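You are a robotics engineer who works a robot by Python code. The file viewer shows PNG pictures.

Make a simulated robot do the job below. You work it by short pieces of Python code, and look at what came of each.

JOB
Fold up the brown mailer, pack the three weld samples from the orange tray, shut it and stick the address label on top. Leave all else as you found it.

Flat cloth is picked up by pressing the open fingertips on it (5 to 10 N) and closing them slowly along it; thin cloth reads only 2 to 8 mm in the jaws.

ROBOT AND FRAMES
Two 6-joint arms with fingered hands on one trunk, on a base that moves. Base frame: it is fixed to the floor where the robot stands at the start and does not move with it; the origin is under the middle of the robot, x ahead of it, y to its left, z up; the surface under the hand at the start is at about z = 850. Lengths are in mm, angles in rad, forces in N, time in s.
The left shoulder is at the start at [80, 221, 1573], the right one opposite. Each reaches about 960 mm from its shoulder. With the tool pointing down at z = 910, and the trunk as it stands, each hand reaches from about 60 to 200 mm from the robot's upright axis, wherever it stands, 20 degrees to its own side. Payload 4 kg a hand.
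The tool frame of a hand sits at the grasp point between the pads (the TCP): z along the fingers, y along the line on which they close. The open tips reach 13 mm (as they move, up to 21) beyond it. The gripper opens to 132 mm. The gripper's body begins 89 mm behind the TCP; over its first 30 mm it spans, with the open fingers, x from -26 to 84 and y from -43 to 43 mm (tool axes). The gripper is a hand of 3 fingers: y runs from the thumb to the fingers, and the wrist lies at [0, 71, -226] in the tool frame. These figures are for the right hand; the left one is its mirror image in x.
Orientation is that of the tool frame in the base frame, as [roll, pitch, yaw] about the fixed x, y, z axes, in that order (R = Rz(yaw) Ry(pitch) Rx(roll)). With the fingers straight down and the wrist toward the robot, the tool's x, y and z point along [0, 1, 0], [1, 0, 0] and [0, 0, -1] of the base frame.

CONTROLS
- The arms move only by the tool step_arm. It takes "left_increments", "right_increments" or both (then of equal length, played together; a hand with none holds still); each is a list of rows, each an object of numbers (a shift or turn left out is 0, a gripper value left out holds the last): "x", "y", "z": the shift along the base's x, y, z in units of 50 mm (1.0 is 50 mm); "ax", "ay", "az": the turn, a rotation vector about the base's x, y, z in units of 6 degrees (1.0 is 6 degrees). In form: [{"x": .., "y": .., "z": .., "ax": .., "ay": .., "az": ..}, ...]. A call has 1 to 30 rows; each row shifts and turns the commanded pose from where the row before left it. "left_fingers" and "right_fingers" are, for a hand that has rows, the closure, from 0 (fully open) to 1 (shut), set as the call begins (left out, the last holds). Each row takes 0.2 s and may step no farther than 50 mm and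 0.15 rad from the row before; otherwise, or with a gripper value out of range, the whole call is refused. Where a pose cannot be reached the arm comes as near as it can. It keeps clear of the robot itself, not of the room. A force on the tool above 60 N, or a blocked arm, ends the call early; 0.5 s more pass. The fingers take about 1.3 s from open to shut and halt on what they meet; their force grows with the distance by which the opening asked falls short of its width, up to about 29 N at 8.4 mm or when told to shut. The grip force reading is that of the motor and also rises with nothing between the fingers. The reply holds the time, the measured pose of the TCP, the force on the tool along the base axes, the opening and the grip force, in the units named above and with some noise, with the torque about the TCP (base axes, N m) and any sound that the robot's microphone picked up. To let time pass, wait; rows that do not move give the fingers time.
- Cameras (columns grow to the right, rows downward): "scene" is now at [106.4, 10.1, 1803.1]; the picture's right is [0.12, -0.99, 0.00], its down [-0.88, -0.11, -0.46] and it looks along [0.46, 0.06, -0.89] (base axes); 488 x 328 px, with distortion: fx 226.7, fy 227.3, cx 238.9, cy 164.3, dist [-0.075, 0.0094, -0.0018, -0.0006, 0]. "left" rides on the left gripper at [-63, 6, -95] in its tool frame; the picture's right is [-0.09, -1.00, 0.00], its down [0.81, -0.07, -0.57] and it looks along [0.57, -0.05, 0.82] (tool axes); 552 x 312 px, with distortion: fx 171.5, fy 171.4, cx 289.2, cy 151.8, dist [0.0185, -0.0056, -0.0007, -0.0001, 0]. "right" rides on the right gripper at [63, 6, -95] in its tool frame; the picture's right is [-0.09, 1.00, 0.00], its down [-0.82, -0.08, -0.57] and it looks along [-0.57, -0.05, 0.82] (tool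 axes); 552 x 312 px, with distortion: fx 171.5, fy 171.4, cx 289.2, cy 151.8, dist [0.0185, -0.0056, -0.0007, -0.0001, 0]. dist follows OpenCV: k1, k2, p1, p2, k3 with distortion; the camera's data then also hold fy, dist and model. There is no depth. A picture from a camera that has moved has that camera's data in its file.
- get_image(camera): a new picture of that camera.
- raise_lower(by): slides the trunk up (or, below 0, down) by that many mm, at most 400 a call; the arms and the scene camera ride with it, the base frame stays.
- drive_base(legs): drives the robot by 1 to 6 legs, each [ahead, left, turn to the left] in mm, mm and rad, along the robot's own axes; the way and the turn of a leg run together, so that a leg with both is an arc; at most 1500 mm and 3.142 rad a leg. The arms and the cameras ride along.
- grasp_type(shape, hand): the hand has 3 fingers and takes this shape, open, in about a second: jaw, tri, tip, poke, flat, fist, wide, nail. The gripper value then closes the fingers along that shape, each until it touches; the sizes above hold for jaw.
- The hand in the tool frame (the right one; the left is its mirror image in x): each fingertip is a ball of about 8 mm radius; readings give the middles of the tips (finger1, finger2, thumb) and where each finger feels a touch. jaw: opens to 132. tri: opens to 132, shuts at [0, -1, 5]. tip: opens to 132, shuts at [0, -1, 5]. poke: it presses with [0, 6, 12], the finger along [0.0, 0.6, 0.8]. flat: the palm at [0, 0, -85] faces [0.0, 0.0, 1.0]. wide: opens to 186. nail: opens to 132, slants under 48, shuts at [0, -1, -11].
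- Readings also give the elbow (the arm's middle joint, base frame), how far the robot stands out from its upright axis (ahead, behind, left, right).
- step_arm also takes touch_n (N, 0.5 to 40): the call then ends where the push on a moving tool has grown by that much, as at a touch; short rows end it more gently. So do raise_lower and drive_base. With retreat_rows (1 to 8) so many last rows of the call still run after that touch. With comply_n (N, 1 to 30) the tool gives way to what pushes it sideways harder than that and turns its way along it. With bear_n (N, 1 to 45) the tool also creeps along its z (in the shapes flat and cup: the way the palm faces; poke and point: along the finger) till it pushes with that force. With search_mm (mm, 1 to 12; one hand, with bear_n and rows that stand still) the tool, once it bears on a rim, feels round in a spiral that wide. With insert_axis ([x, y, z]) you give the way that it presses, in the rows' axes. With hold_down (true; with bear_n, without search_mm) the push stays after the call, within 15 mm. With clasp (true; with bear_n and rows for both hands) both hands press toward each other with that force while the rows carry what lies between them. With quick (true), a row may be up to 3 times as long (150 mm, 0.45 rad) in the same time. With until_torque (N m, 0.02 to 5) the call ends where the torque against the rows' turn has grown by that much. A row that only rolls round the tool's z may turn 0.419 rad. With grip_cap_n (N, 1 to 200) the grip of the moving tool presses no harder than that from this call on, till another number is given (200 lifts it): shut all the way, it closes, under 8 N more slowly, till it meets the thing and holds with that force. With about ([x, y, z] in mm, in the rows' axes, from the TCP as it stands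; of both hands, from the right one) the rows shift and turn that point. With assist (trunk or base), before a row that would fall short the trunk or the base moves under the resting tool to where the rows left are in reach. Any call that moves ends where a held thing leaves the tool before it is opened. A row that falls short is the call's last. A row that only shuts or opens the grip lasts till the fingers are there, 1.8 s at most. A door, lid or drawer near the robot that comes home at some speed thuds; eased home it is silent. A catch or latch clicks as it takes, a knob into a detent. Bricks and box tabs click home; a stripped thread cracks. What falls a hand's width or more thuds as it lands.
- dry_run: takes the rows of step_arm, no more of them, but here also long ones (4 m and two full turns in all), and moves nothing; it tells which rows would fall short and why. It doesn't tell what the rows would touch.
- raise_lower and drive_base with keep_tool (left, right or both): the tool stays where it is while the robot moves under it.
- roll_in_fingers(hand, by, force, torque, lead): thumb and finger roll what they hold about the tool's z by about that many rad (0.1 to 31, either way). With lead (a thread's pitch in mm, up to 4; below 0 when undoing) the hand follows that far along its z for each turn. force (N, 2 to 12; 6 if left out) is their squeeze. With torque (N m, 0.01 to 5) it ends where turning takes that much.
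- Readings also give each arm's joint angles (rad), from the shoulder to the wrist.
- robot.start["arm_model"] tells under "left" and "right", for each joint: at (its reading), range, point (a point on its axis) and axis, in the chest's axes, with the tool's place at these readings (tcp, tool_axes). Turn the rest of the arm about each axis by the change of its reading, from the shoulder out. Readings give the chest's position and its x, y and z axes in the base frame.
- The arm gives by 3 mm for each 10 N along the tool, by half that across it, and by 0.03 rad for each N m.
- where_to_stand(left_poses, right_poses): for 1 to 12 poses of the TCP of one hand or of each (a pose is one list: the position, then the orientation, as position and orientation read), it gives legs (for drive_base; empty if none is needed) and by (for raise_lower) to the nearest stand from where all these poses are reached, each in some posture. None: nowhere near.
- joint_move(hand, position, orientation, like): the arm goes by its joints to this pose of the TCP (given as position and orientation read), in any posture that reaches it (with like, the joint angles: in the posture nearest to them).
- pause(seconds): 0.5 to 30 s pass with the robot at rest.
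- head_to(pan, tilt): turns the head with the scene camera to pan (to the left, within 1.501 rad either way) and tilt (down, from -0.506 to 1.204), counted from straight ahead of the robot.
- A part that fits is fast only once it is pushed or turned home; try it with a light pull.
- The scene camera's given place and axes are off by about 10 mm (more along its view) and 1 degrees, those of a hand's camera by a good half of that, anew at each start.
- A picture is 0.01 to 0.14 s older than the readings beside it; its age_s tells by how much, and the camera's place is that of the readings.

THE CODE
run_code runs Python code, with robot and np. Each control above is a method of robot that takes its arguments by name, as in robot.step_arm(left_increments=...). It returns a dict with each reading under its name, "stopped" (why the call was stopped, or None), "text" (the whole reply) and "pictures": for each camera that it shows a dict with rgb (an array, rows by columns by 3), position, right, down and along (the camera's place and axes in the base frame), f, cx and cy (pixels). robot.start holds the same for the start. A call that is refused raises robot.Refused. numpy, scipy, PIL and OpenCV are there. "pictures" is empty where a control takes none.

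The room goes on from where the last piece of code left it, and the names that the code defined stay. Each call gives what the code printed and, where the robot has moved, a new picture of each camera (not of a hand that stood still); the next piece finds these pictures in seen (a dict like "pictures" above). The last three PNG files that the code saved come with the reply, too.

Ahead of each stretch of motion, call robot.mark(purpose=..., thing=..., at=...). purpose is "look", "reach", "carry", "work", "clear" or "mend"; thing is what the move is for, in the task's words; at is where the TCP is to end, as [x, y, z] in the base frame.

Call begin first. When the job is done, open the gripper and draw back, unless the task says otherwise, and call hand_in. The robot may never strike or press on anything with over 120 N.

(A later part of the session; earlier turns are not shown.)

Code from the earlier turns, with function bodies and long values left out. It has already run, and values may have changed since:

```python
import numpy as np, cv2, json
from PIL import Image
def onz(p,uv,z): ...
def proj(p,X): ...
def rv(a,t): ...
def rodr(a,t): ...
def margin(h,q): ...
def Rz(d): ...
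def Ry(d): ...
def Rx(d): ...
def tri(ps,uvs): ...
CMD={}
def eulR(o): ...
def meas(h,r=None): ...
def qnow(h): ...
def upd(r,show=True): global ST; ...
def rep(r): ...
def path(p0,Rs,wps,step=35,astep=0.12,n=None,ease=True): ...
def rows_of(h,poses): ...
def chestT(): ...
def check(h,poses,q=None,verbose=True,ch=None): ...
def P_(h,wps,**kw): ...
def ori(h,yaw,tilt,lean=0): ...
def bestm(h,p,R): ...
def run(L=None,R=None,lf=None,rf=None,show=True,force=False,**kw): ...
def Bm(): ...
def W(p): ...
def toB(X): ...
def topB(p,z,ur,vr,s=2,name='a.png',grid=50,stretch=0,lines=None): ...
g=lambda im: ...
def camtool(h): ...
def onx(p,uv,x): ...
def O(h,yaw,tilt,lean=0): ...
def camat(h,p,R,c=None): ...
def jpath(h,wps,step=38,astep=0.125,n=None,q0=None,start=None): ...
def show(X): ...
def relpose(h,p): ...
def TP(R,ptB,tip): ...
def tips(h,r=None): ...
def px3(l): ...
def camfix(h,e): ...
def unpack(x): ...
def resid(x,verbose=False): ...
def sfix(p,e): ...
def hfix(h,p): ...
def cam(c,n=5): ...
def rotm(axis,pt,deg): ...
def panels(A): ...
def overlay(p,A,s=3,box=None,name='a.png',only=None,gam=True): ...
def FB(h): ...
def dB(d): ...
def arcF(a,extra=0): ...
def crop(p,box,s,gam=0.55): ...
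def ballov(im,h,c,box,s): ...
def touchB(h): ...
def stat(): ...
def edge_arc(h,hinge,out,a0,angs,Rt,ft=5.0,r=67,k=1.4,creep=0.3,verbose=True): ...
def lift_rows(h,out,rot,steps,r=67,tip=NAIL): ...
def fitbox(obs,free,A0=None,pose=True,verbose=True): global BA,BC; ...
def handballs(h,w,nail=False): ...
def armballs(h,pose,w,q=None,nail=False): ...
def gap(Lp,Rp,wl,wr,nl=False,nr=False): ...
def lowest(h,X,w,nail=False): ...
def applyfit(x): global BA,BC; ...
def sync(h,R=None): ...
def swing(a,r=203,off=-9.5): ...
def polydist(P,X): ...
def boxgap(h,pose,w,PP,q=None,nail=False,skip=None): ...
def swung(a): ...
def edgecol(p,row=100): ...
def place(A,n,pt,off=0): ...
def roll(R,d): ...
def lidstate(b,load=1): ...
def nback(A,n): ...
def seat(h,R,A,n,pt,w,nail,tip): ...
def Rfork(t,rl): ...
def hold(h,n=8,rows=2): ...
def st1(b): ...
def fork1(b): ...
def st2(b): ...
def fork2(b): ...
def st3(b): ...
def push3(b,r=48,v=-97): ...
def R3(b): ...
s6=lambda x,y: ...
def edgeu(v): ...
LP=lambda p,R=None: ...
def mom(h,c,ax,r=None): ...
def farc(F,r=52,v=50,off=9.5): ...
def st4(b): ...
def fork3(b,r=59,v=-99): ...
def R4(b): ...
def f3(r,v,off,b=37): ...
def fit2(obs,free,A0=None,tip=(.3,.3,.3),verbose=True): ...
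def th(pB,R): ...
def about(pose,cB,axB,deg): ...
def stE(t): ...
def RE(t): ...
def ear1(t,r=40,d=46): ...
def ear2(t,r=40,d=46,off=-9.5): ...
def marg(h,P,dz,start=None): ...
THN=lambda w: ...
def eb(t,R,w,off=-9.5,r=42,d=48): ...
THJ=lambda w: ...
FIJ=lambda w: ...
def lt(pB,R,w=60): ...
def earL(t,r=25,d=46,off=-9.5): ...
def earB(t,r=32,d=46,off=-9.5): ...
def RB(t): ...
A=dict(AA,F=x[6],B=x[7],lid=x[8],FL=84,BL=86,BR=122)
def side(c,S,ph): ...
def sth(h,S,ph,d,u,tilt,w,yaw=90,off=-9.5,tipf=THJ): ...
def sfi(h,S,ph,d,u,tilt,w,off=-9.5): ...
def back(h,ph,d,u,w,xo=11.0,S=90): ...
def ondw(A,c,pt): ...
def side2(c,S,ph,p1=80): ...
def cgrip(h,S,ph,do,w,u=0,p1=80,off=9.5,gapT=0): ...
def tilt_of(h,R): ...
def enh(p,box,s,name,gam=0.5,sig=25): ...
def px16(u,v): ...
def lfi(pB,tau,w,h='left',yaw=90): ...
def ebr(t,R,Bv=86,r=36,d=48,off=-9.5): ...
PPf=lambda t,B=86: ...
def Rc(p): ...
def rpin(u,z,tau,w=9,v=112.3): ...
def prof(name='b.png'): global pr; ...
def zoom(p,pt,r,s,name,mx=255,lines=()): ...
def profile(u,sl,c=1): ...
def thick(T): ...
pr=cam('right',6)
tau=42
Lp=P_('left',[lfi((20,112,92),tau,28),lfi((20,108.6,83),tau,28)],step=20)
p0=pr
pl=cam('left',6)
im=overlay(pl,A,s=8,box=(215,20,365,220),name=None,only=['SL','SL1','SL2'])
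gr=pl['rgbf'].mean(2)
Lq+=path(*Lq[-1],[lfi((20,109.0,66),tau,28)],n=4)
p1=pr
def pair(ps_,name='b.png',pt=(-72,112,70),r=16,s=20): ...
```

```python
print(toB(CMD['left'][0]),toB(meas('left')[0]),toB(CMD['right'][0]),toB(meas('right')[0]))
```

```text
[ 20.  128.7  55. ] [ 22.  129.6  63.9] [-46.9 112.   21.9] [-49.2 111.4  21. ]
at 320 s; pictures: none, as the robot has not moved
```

```python
A.update(SL=90.3,SL1=86,SL2=94)
ps=cam('scene',8)
overlay(ps,A,s=8,box=(200,100,330,200),name='a.png')
overlay(ps,None,s=8,box=(200,100,330,200),name='b.png')
w=34
for tau in (30,35,40,45,50):
    pose=lt((-35,-270,11),O('right',90,tau),w)
    X=armballs('right',pose,w); Z=toB(X[:,:3])[:,2]-X[:,3]
    print(tau,Z.min().round(1),np.argmin(Z), check('right',P_('right',[pose]),verbose=False)[1:])
```

```text
30 2.8 20 ([], np.float64(0.3570424095605331))
35 2.7 20 ([], np.float64(0.36018452022153613))
40 2.7 20 ([], np.float64(0.3633856120258847))
45 2.7 20 ([], np.float64(0.36664822362914995))
50 2.7 20 ([], np.float64(0.3699745544087698))
at 320 s; pictures: a.png, b.png
```

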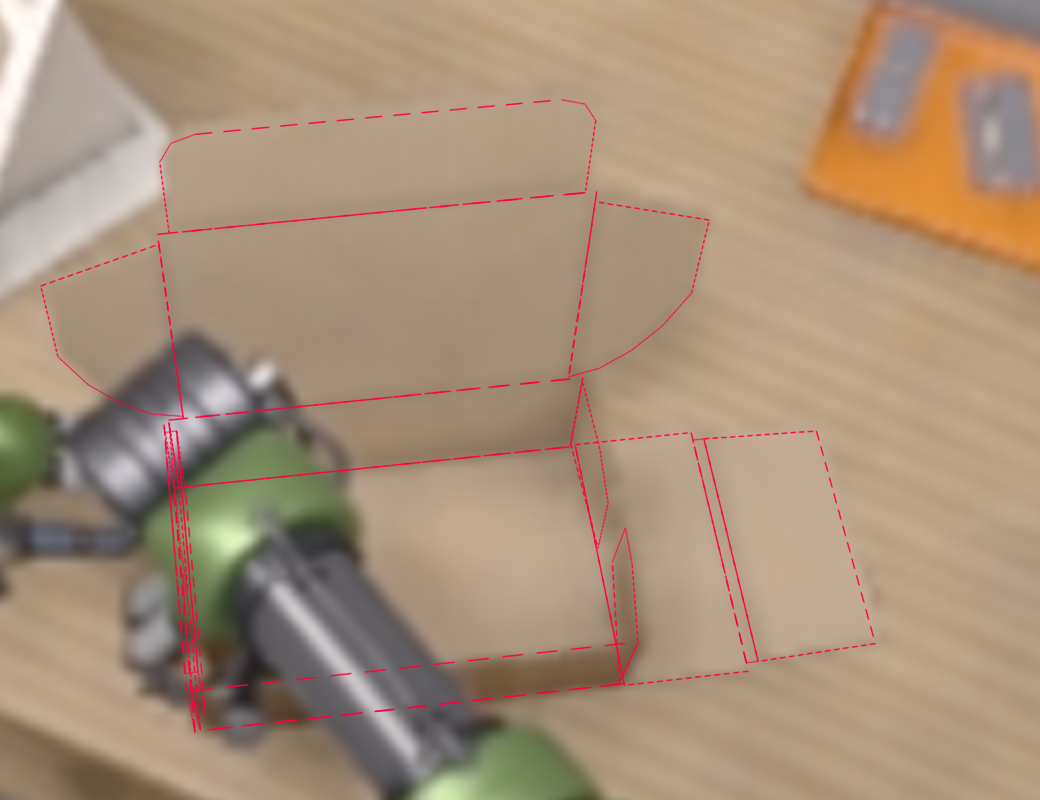

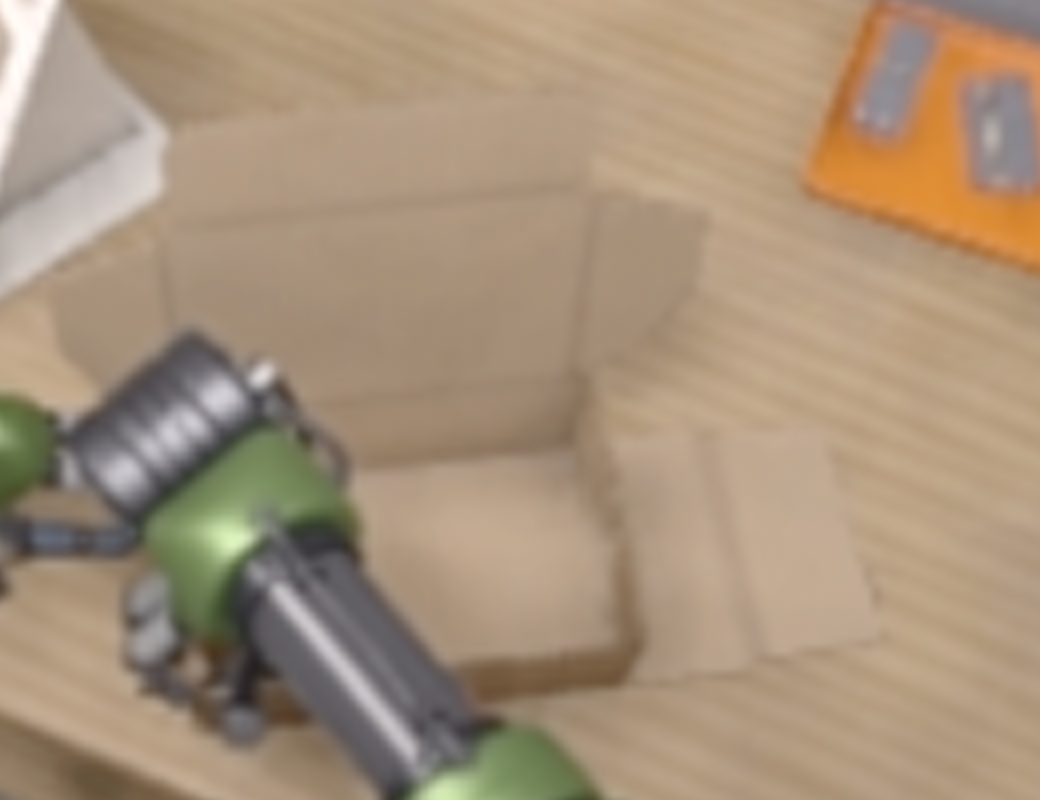

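```python
w=34; U=-35
R52=O('right',90,52)
pR0,RR0=CMD['right']
wps=[(W((-46,108,30)),RR0),(W((-46,96,100)),O('right',90,18)),(W((-42,-20,125)),O('right',90,28)),(W((-38,-170,108)),O('right',90,44)),lt((U,-272,40),R52,w),lt((U,-276,12),R52,w)]
Rp=[CMD['right']]+path(pR0,RR0,wps[:1],n=1)+path(*wps[0],wps[1:],step=42)
n=len(Rp); print(n)
pL0,RL0=CMD['left']
Lp=[(pL0+dB((0,8*np.clip((k-5)/6,0,1),0)),RL0) for k in range(n)]
print(gap(Lp,Rp,32,w))
qs,bad,_=check('right',Rp)
PP=panels(A)
print([min(boxgap('right',x,w,PP,q).items(),key=lambda t:t[1]) for x,q in zip(Rp,qs)])
print(toB(np.array([[650,-165,927],[770,-165,927],[629,-180,927]])))
```

```text
14
[16, 15, 15, 21, 42, 75, 113, 149, 186, 225, 262, 296, 330, 344]
right n 14 min margin 0.16 bad [] q [0.26, 0.53, 0.75, 0.19, -1.39, -2.12]
[('base', 0), ('SL', 3), ('SL', 2), ('SL', 27), ('F', 36), ('F', 42), ('F', 46), ('FR', 38), ('FR', 21), ('FR', 39), ('FR', 56), ('SR2', 54), ('SR2', 36), ('SR2', 14)]
[[-125.4 -386.2   77.1]
 [ -35.4 -465.6   77.1]
 [-151.  -383.6   77.1]]
at 320 s; pictures: none, as the robot has not moved
```

```python
robot.mark(purpose='reach',thing="right side flap of the mailer",at=Rp[-1][0].round().tolist())
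r=run(L=Lp,R=Rp,rf=1-w/132,grip_cap_n=200)
stat()
pr=cam('right',6); pl=cam('left',4)
overlay(pr,None,s=3,name='a.png')
```

```text
t=324.7 stop=None
 l p=[414.8, 321.6, 915.4] F=[-0.2, -2.6, 24.4] T=[-0.33, -0.27, -0.03] w=28.2 g=0.0
 r p=[636.3, -15.2, 888.7] F=[0.3, -0.2, 0.5] T=[0.02, 0.03, 0.01] w=34.4 g=0.0
  left_touch: [[-11.8, 16.4, 7.9], [10.7, 16.1, 7.8], None]
  left joints allow a turn about the tool's z of: [1.396, -0.873]
  right joints allow a turn about the tool's z of: [0.524, -0.873]
   left off [ 1.7 -1.7 10.5] rot [-0.1 -0.7  0.1]
   right off [-0.2 -2.1  3.7] rot [ 0.3 -0.   0.5]
left tips [[8.3, 116.6, 75.7], [32.0, 117.2, 76.3], [19.9, 148.2, 46.6]] F_B [-1.9 -1.8 24.4] touch [[8.3, 116.9, 70.7], [30.8, 117.2, 70.7], None]
right tips [[-48.3, -244.8, 55.5], [-24.0, -245.3, 55.2], [-36.0, -277.4, 15.8]] F_B [ 0.1 -0.3  0.5] touch None
at 325 s; pictures: scene, right, left, a.png
```

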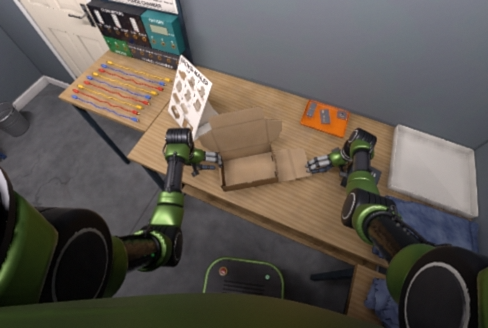

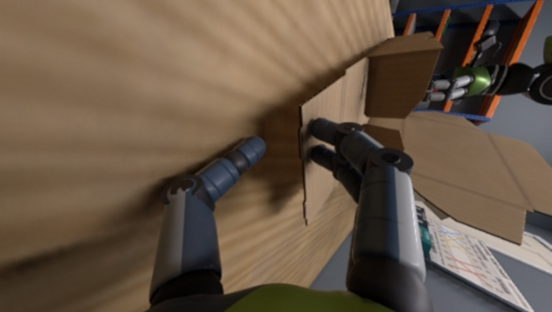

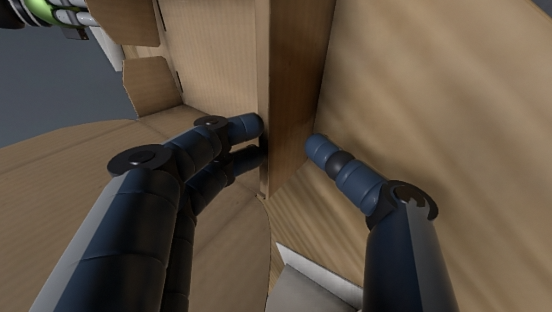

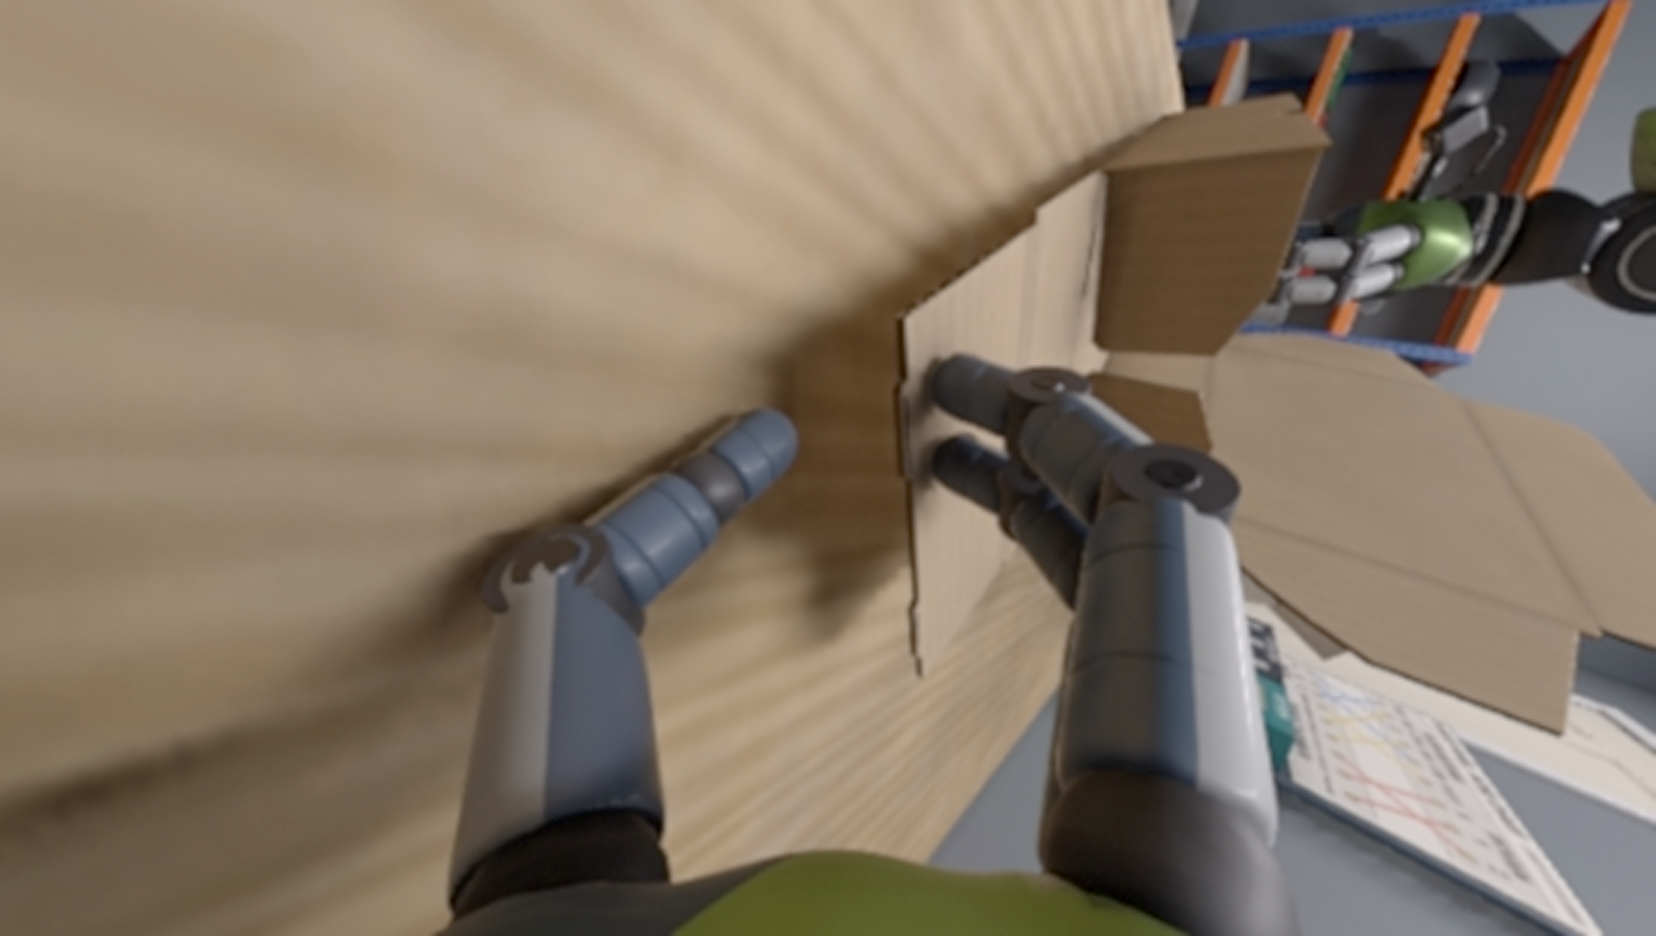

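```python
obs=[(pr,'SR2',(-67.5,-256),(903,318)),(pr,'SR2',(67.5,-256),(922,676)),(pr,'F',(-74,-112.5),(1108,172)),(pr,'F',(-141,-112.5),(1330,145)),(pr,'SR',(-75,-183.5),(1036,208)),
(pr,'FR',(-77,-182),(1098,345)),(pr,'FR',(-124,-182),(1215,354)),(pr,'BR',(77,-182),(1092,375)),(pr,'BR',(124,-182),(1198,392)),(pr,'lid',(288,-104.5),(1592,632)),(pr,'DR',(260,-163.5),(1565,732)),(pr,'F',(-74,112.5),(1170,116)),(pr,'F',(-141,112.5),(1292,95))]
x=fit2(obs,['F','FR','B','BR','lid','SR'],dict(A,SR=0),tip=(.3,.01,.01))
ps=cam('scene',6); overlay(ps,None,s=8,box=(200,100,330,200),name='b.png')
pl=cam('left',6); overlay(pl,None,s=3,name='a.png')
```

```text
shift [-2.5  1.4  0.6] pitch,roll,lift [ 0.  -9.3 20.2] {'F': 85.3, 'FR': 85.2, 'B': 86.9, 'BR': 81.1, 'lid': -5.3, 'SR': -6.5} res [ 0.5  0.2 -0.2 -2.2 -1.4  0.2  0.7  1.1  0.1 -0.1 -1.2  0.3  1.8 -0.7 -2.8 -1.2  1.3  0.5  1.3  1.3 -0.5 -0.1 -1.6 -0.7 -0.5 -0. ]
at 325 s; pictures: b.png, a.png
```

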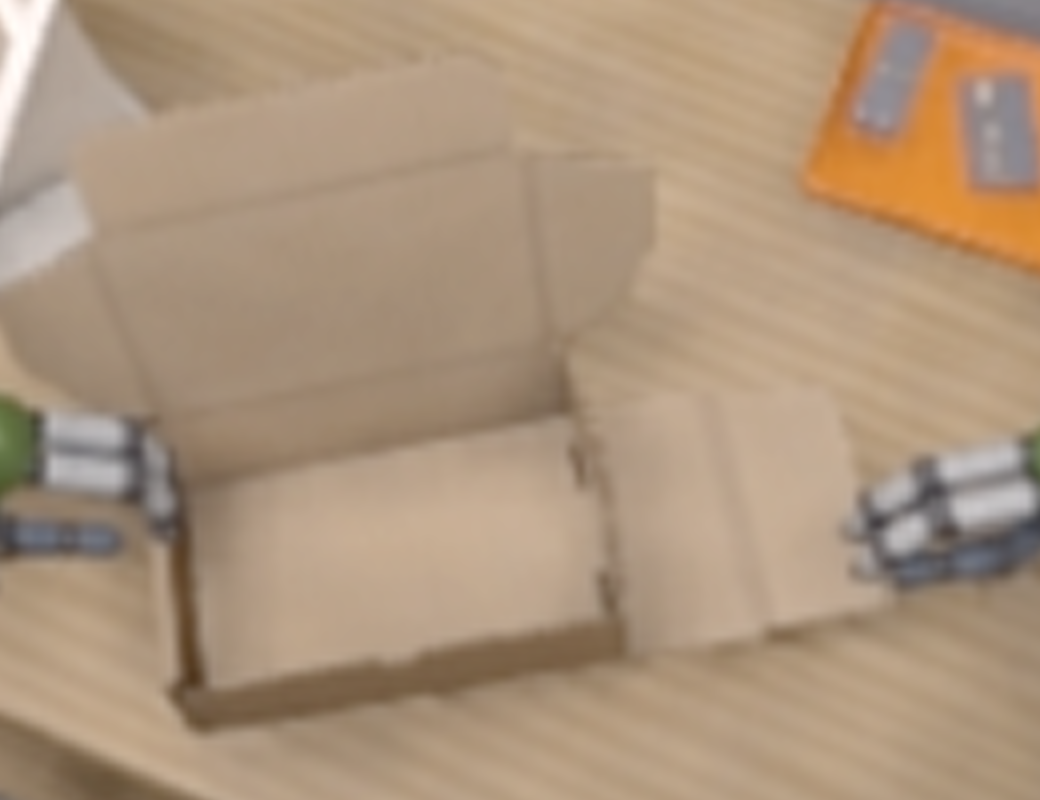

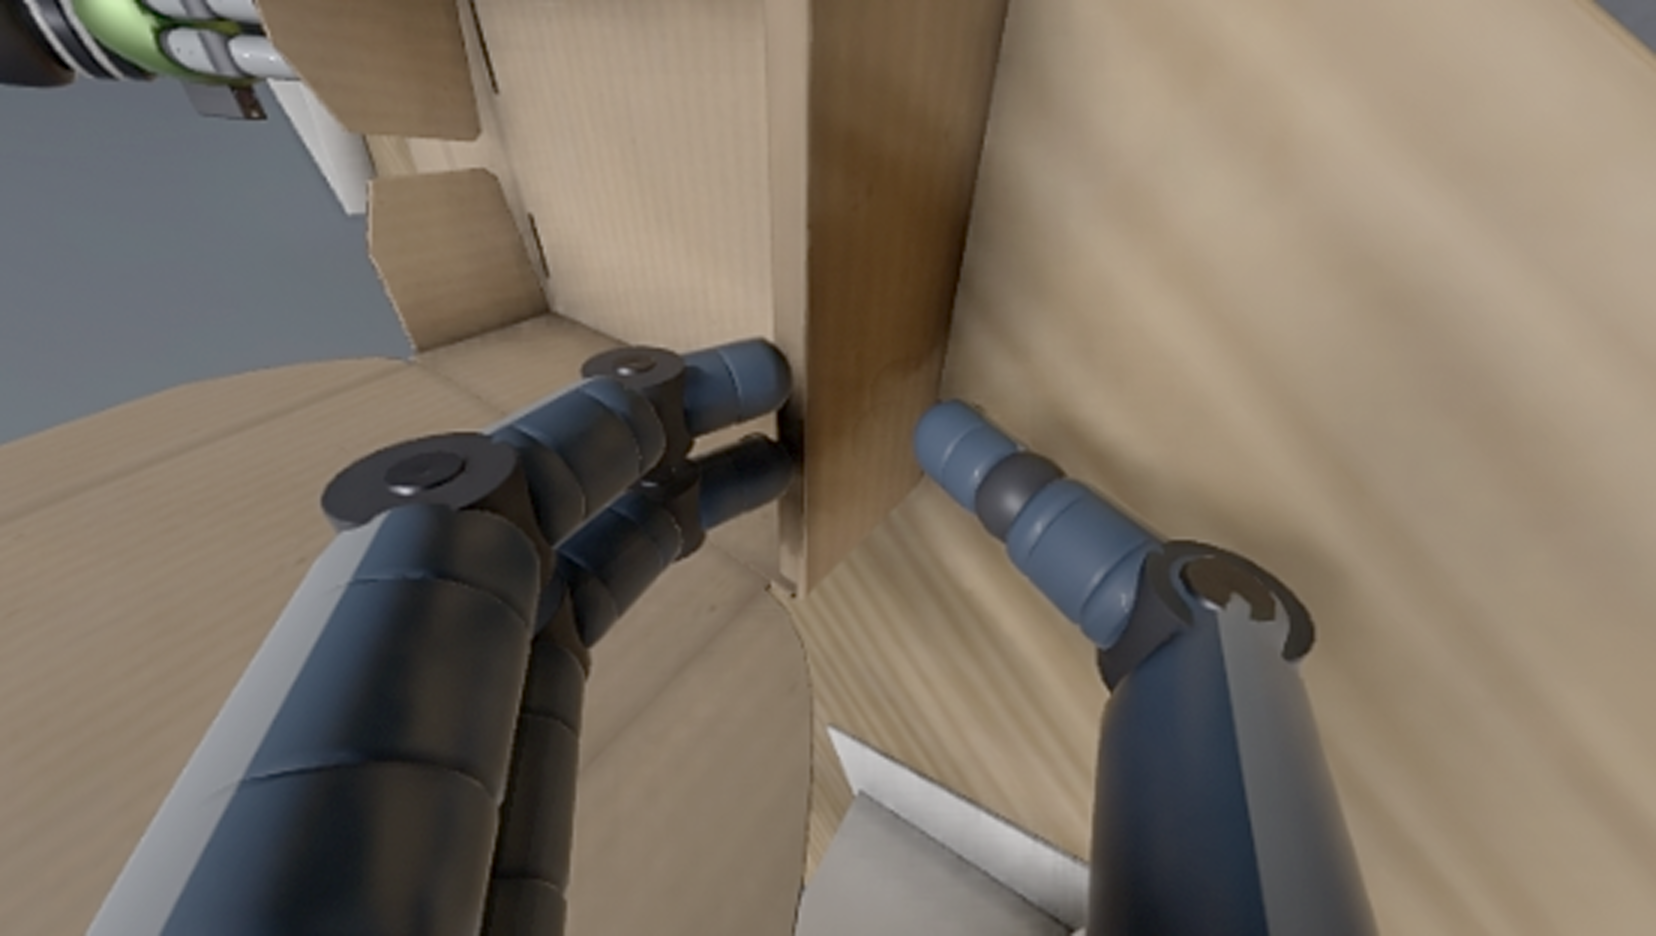

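```python
applyfit([-2,-1,0.5]); A.update(F=85.3,FR=86,B=87,BR=83,lid=-5)
w=34; U=-35
wps=[lt((U,-240,21),O('right',90,52),w)]+[sth('right',S,ph,48,U,t,w) for S,ph,t in ((18,8,52),(32,14,52),(46,21,52),(60,28,52),(74,35,51),(85,42,50))]
Rp=P_('right',wps[:1],n=2)+path(*wps[0],wps[1:],step=22)
n=len(Rp); print(n)
pL1,RL1=CMD['left']
Lp=[(pL1+dB((0,-9*np.clip((k-1)/4,0,1),0)),RL1) for k in range(n)]
check('right',Rp); print(gap(Lp,Rp,30,w))
print([toB(p+R@THJ(w)).round(0).tolist() for p,R in Rp])
robot.mark(purpose='work',thing="raise the mailer's right side wall",at=Rp[-1][0].round().tolist())
r=run(L=Lp,R=Rp)
stat()
pr=cam('right',6); pl=cam('left',4)
A.update(side('R',85,42))
overlay(pr,A,s=3,name='a.png'); overlay(pl,A,s=3,name='b.png')
```

```text
11
right n 11 min margin 0.22 bad [] q [-0.09, 0.26, 1.48, 0.17, -1.78, -1.7]
[327, 310, 299, 290, 278, 265, 251, 237, 218, 199, 178]
[[-35.0, -257.0, 16.0], [-35.0, -240.0, 21.0], [-35.0, -232.0, 41.0], [-35.0, -223.0, 60.0], [-35.0, -211.0, 77.0], [-35.0, -197.0, 93.0], [-35.0, -179.0, 104.0], [-35.0, -160.0, 114.0], [-35.0, -140.0, 119.0], [-35.0, -119.0, 121.0], [-35.0, -98.0, 119.0]]
t=327.6 stop=None
 l p=[417.5, 317.9, 904.9] F=[-7.0, 9.8, 0.1] T=[0.22, 0.14, 0.04] w=30.3 g=0.0
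 r p=[522.2, 114.8, 992.1] F=[6.4, -9.9, 4.1] T=[-0.21, -0.33, -0.2] w=37.3 g=0.0
  left_touch: [None, None, [-0.4, -23.0, 7.2]]
  right_touch: [None, None, [0.1, -24.9, 7.4]]
  left joints allow a turn about the tool's z of: [1.396, -0.873]
  right joints allow a turn about the tool's z of: [0.349, -1.222]
   left off [-1.7  1.3  0. ] rot [0.8 0.7 0.3]
   right off [ 3.8 -4.1  0.5] rot [-0.4 -0.5 -0.2]
left tips [[11.3, 111.6, 64.8], [34.7, 110.5, 65.8], [23.2, 148.1, 32.8]] F_B [ 1.3 12.   0.1] touch [None, None, [22.5, 143.2, 34.5]]
right tips [[-46.4, -69.6, 157.9], [-22.1, -70.4, 157.6], [-34.8, -107.2, 115.0]] F_B [ -1.9 -11.6   4.1] touch [None, None, [-35.0, -101.1, 118.5]]
at 329 s; pictures: scene, right, left, a.png, b.png
```

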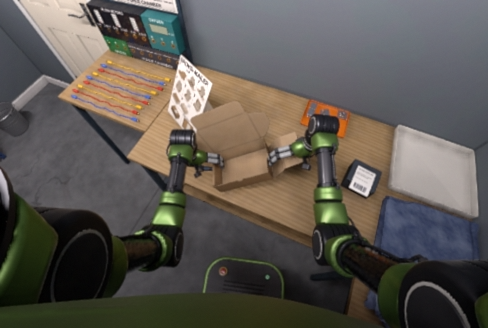

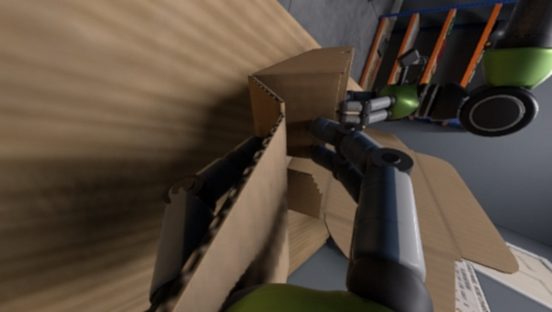

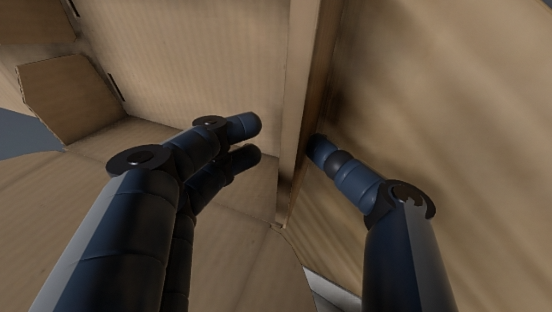

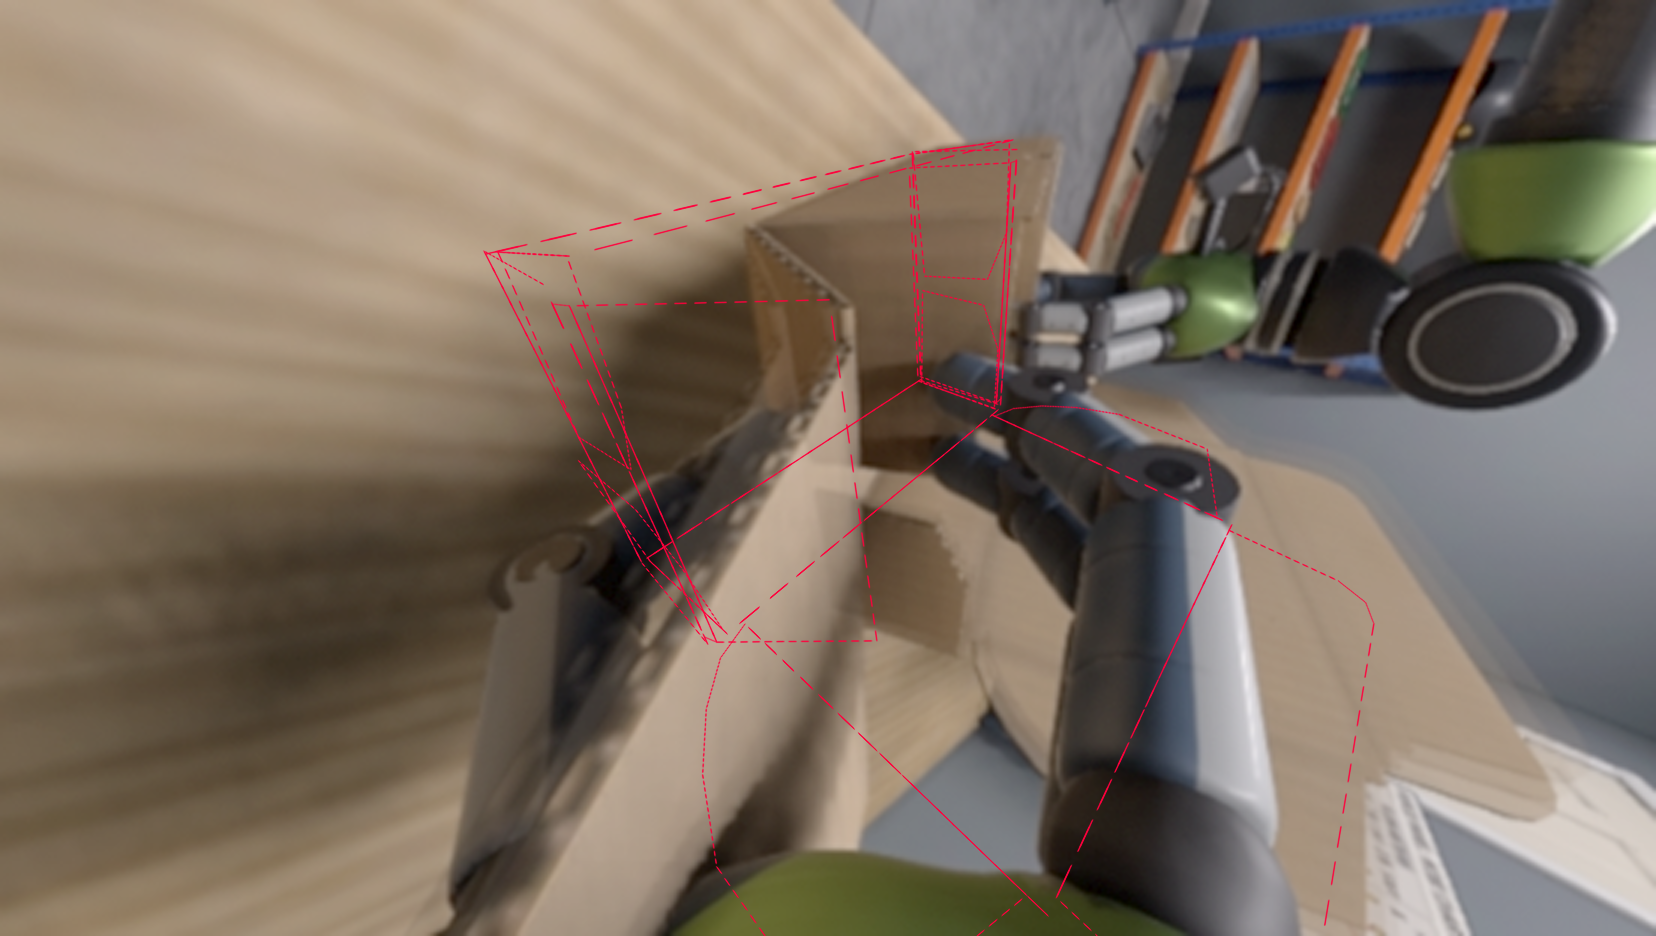

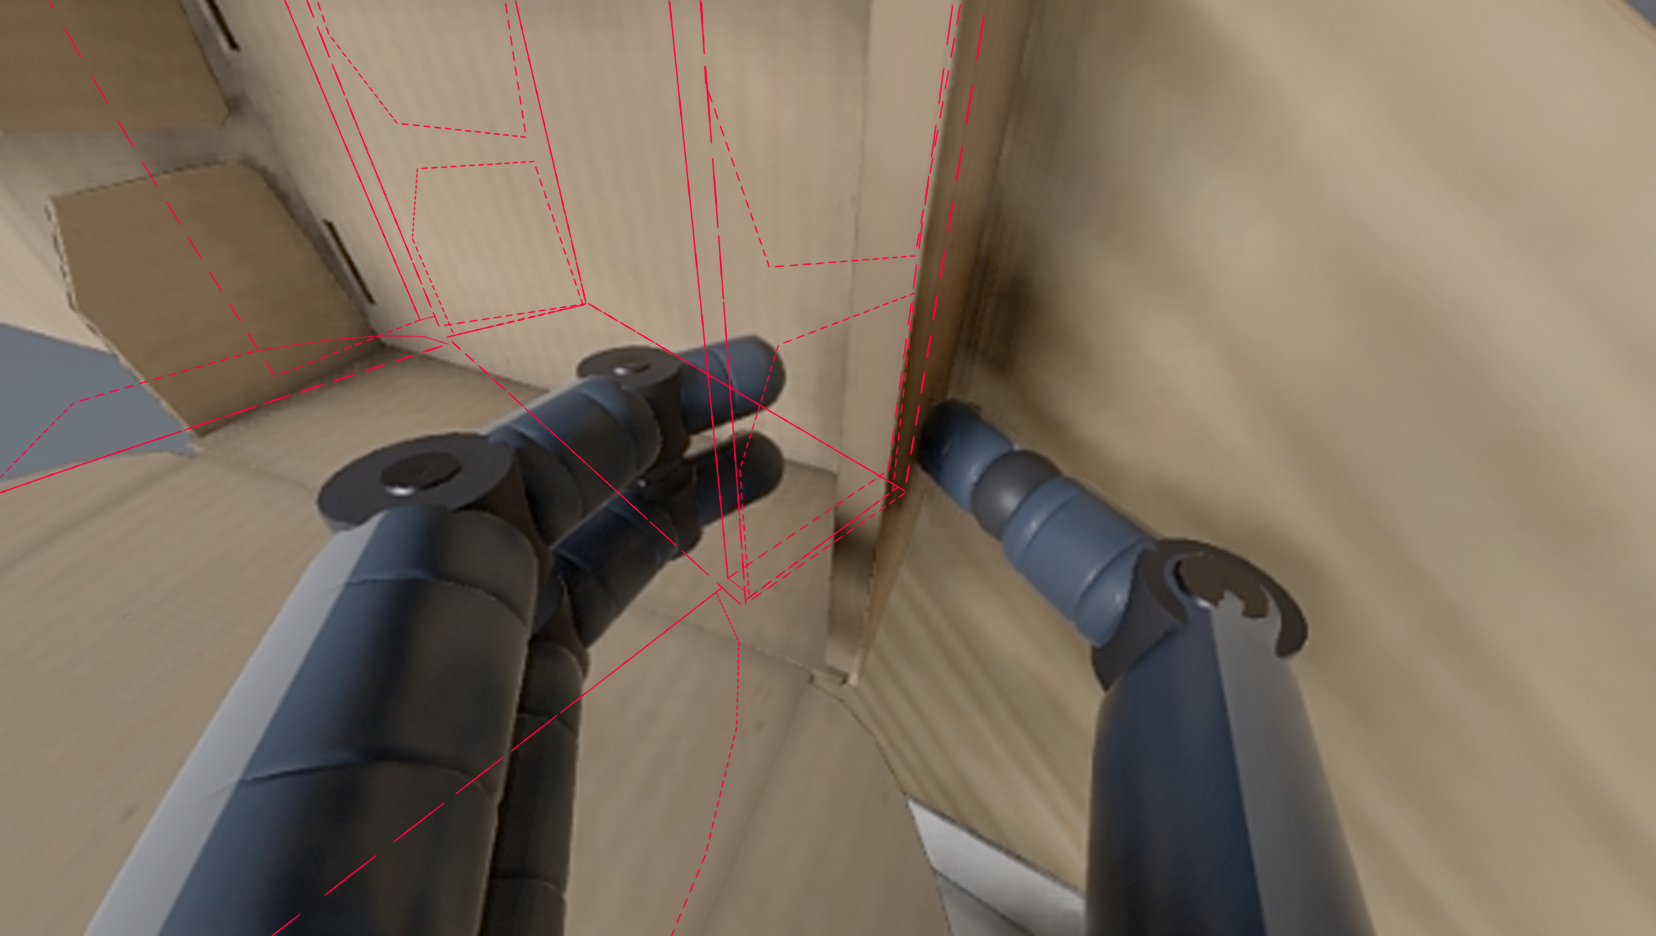

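```python
ps=cam('scene',6); overlay(ps,None,s=6,box=(150,50,350,210),name='a.png')
pr=cam('right',6); pl=cam('left',6)
overlay(pr,None,s=3,name='b.png'); overlay(pl,None,s=3,name='c.png')
r=upd(robot.step_arm(left_increments=[{}]),False) if False else None
```

```text
at 329 s; pictures: a.png, b.png, c.png
```

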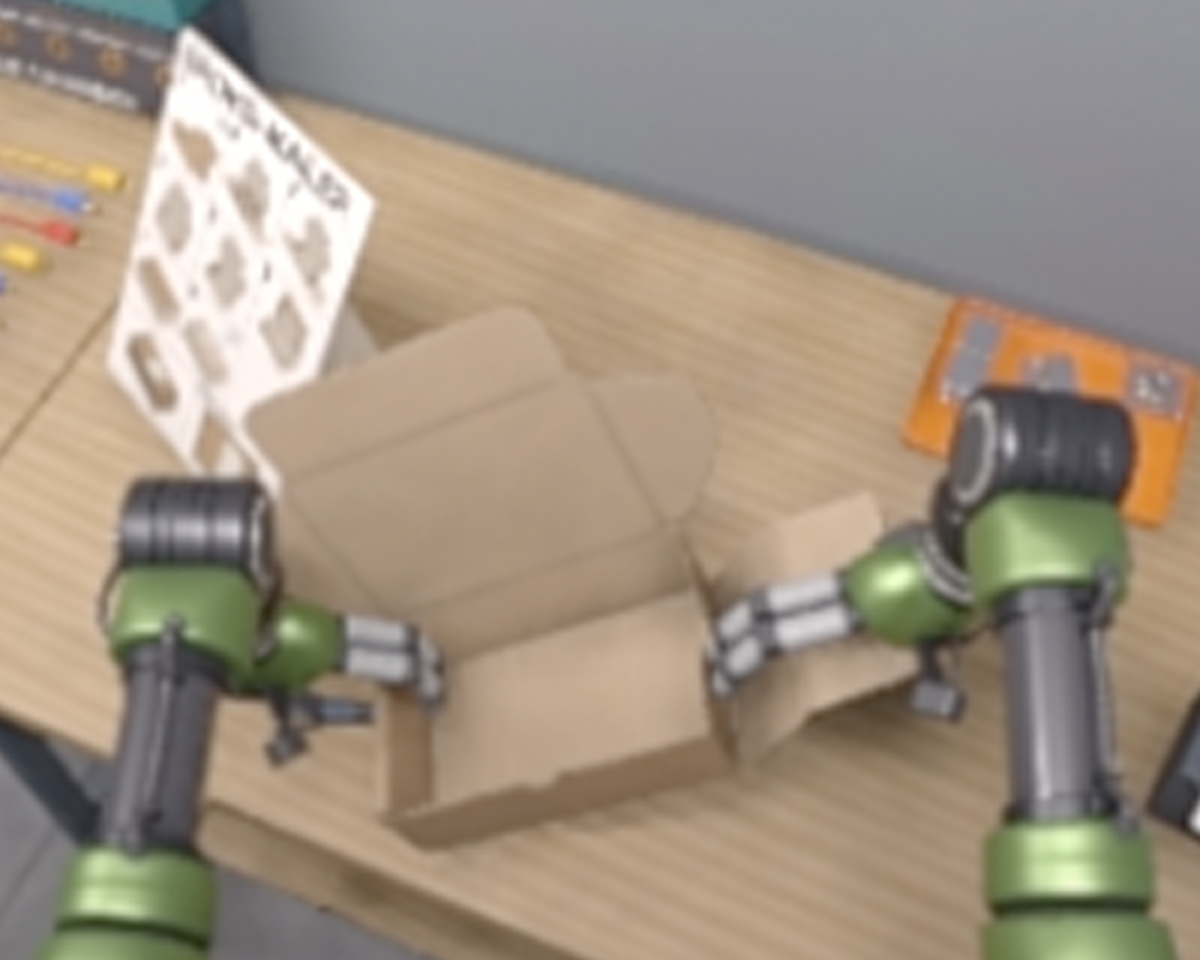

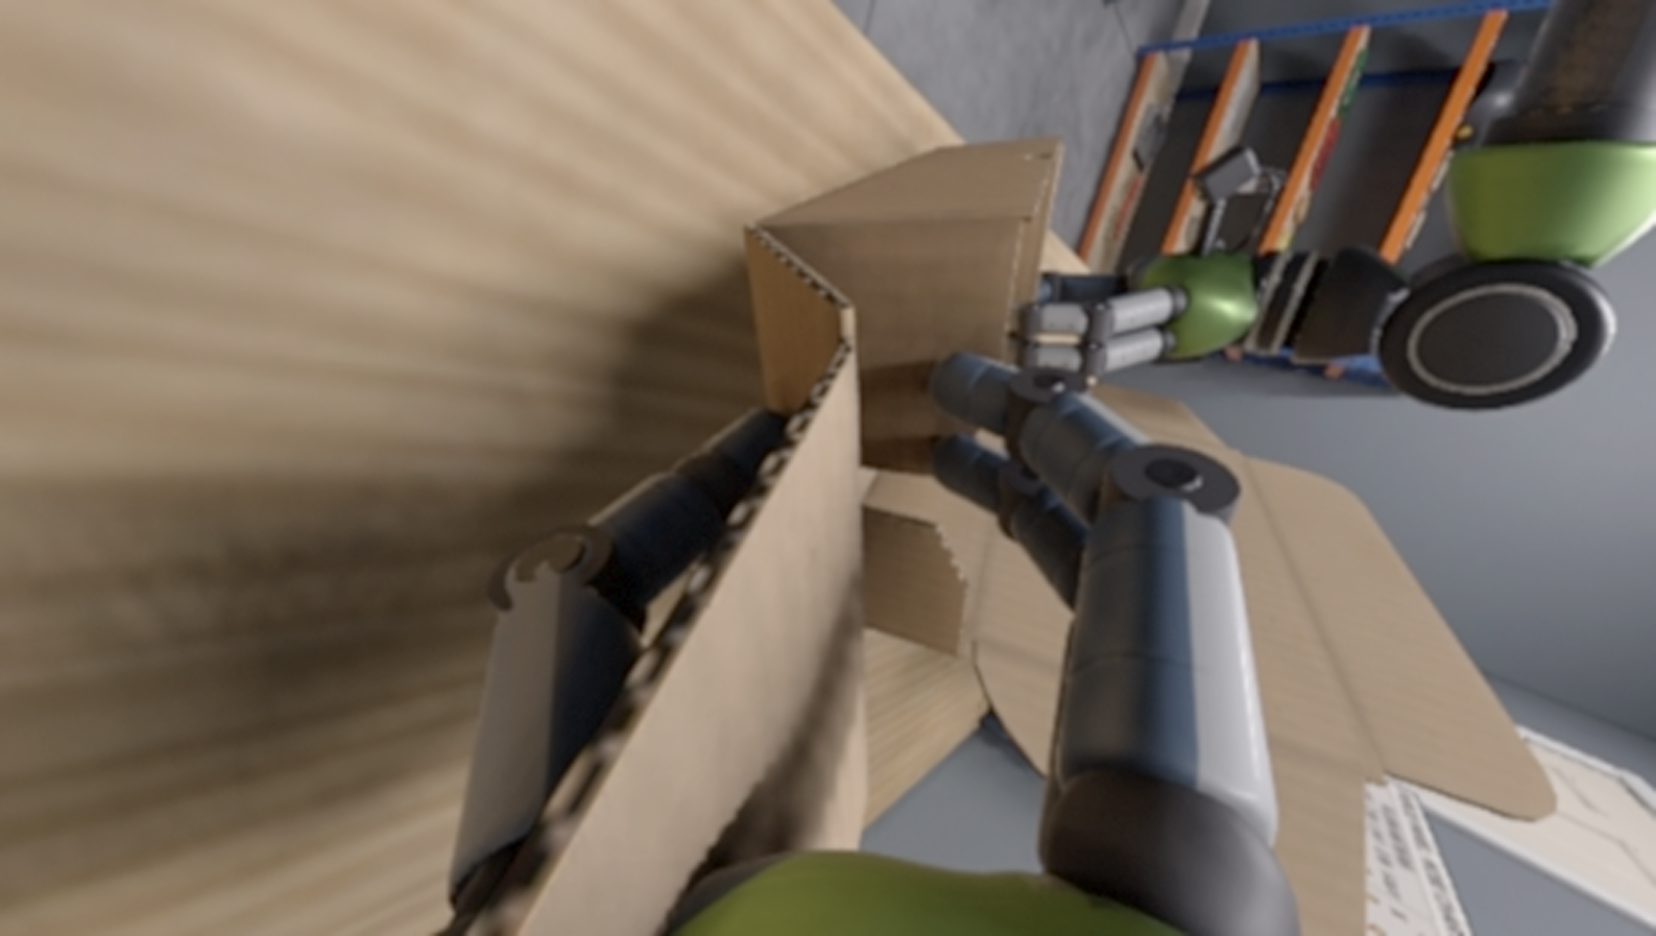

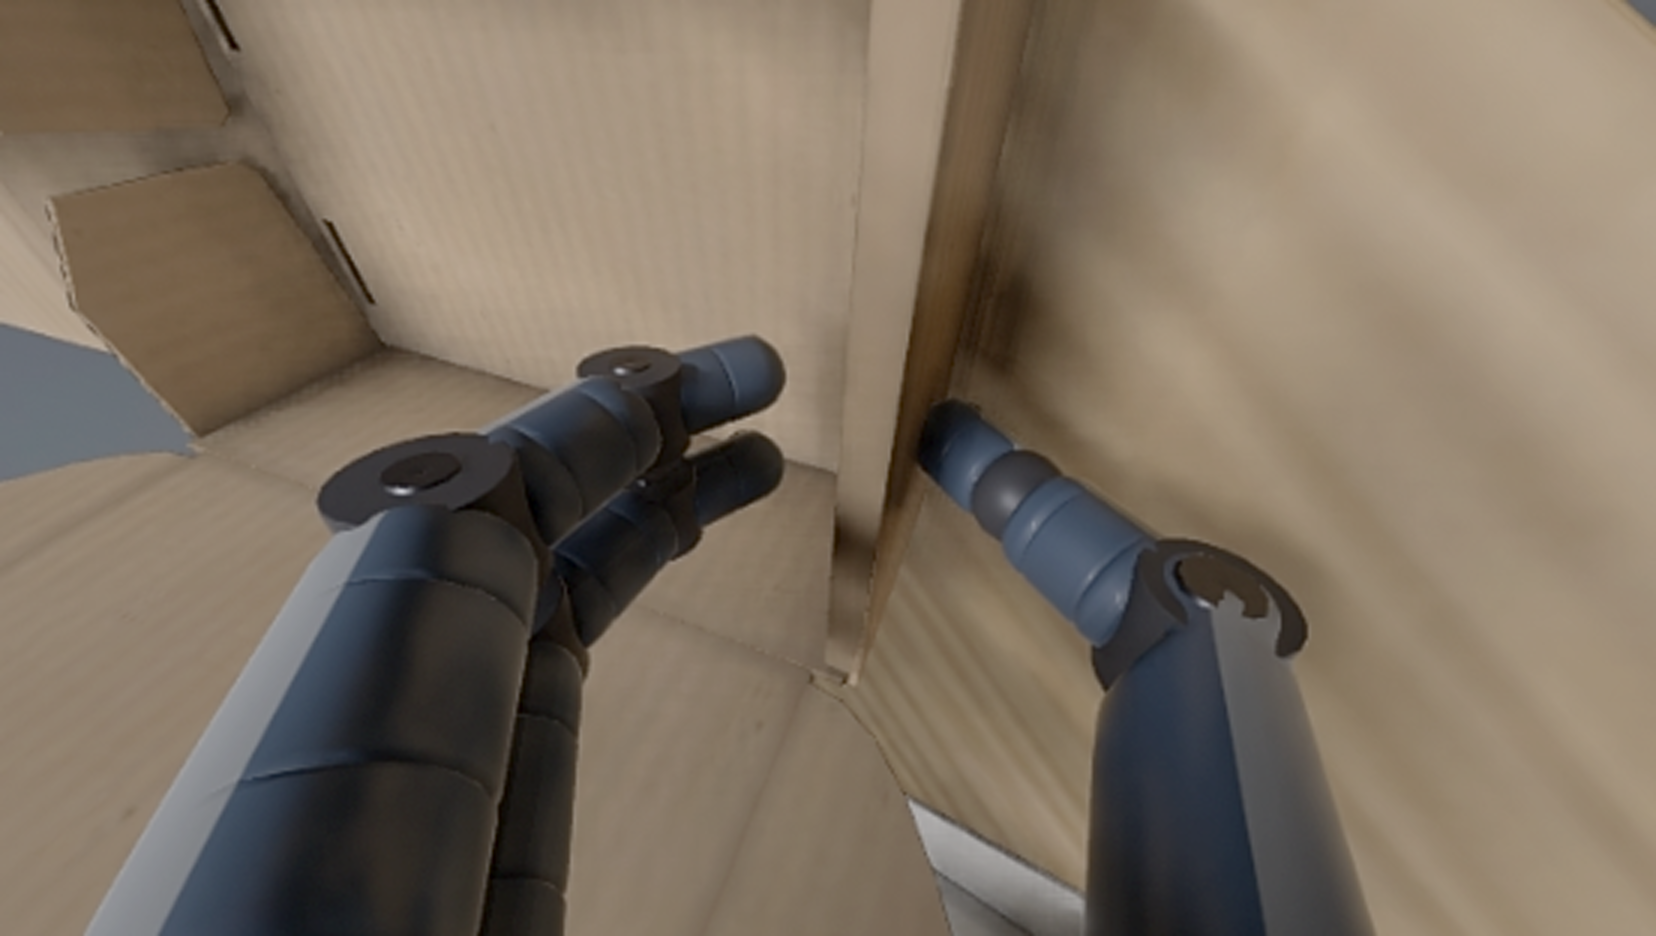

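```python
obs=[(pr,'SR',(-75,-115.5),(748,228)),(pr,'SR',(-75,-183.5),(850,305)),(pr,'F',(-141,-112.5),(1030,215)),(pr,'F',(-74,112.5),(938,149)),(pr,'F',(-141,112.5),(1060,138)),
(pr,'BR',(124,-182),(938,523)),(pr,'BR',(137,-156),(968,585)),(pr,'BR',(139,-112.5),(958,655)),(pr,'lid',(288,-104.5),(1385,778)),(pr,'SR2',((-70,-190),(-67.5,-256)),(640,700)),(pr,'SR2',((-70,-190),(-67.5,-256)),(760,490)),
(pl,'BR',(124,-182),(50,200)),(pl,'BR',(137,-156),(75,305)),(pl,'B',(74,-112.5),(385,345)),(pl,'B',(142,-112.5),(195,440)),(pl,'SL',(75,183.5),(852,686)),(pl,'SL',((-75,183.5),(75,183.5)),(955,20))]
x=fit2(obs,['F','B','BR','lid','SR','SR1'],dict(A,SR=30,SR1=-30,SR2=0),tip=(.05,.01,.01))
print(x.round(1))
Aa=dict(A,**dict(zip(['F','B','BR','lid','SR','SR1'],x[6:]))); Aa['SR2']=0
def tf(x):
    Rt=rodr(np.array([0,-1.,0]),np.radians(x[3]))@rodr(np.array([1.,0,0]),np.radians(x[4])); c=np.array([-74,0,0.])
    return lambda P: np.array([x[0],x[1],x[5]])+(c+(np.array(P)-c)@Rt.T)@Rz(x[2]).T
T_=tf(x); PP={k:T_(v) for k,v in panels(Aa).items()}
for k in ('base','SR','SR2','SL','DL','tuck'): print(k,PP[k].round(0).tolist())
print(toB(np.array([[472,517,850],[660,468,850]])))
print(boxgap('left',meas('left'),30,PP,qnow('left')))
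print(boxgap('right',meas('right'),37,PP,qnow('right')))
```

```text
shift [-3.6 21.4 -3.4] pitch,roll,lift [ -3.1 -23.4  54.3] {'F': 84.1, 'B': 86.1, 'BR': 84.7, 'lid': -2.3, 'SR': 41.6, 'SR1': -35.6} res [ 1.2 -0.9 -0.1  0.7 -2.2 -0.2  0.4  1.  -0.4  0.2 -0.3 -0.4 -0.7 -0.8 -1.1 -2.1 -0.  -0.1 -0.3  0.6 -1.4 -0.3  0.3  3.   2.3 -0.9 -2.9  1.1 -0.4 -0.4 -0.2]
[ -3.6  21.4  -3.4  -3.1 -23.4  54.3  84.1  86.1  84.7  -2.3  41.6 -35.6]
base [[-81.0, -80.0, 101.0], [-74.0, 132.0, 9.0], [74.0, 123.0, 1.0], [66.0, -89.0, 93.0]]
SR [[-82.0, -80.0, 101.0], [67.0, -89.0, 93.0], [69.0, -117.0, 154.0], [-80.0, -109.0, 163.0]]
SR2 [[-76.0, -115.0, 166.0], [64.0, -123.0, 158.0], [60.0, -180.0, 190.0], [-75.0, -172.0, 198.0]]
SL [[-75.0, 132.0, 9.0], [75.0, 123.0, 1.0], [80.0, 150.0, 64.0], [-70.0, 159.0, 72.0]]
DL [[84.0, 140.0, 69.0], [85.0, 157.0, 67.0], [88.0, 177.0, 73.0], [92.0, 197.0, 83.0], [97.0, 218.0, 101.0], [107.0, 239.0, 151.0], [109.0, 193.0, 193.0]]
tuck [[103.0, 9.0, 280.0], [110.0, 191.0, 202.0], [118.0, 209.0, 244.0], [120.0, 208.0, 257.0], [120.0, 199.0, 265.0], [115.0, 49.0, 330.0], [114.0, 37.0, 330.0], [112.0, 27.0, 323.0]]
[[196.4 242.3   0.1]
 [303.6  80.3   0.1]]
{'base': 29, 'F': 59, 'B': 36, 'lid': 38, 'tuck': 52, 'FL': 20, 'BL': 0, 'DL': 46, 'SL': -2, 'SL1': 14, 'SL2': 3, 'FR': 182, 'BR': 180, 'DR': 173, 'SR': 188, 'SR1': 232, 'SR2': 238}
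{'base': 22, 'F': 30, 'B': 90, 'lid': 92, 'tuck': 168, 'FL': 231, 'BL': 232, 'DL': 243, 'SL': 233, 'SL1': 227, 'SL2': 227, 'FR': 1, 'BR': 21, 'DR': 91, 'SR': 3, 'SR1': 23, 'SR2': -11}
at 329 s; pictures: none, as the robot has not moved
```

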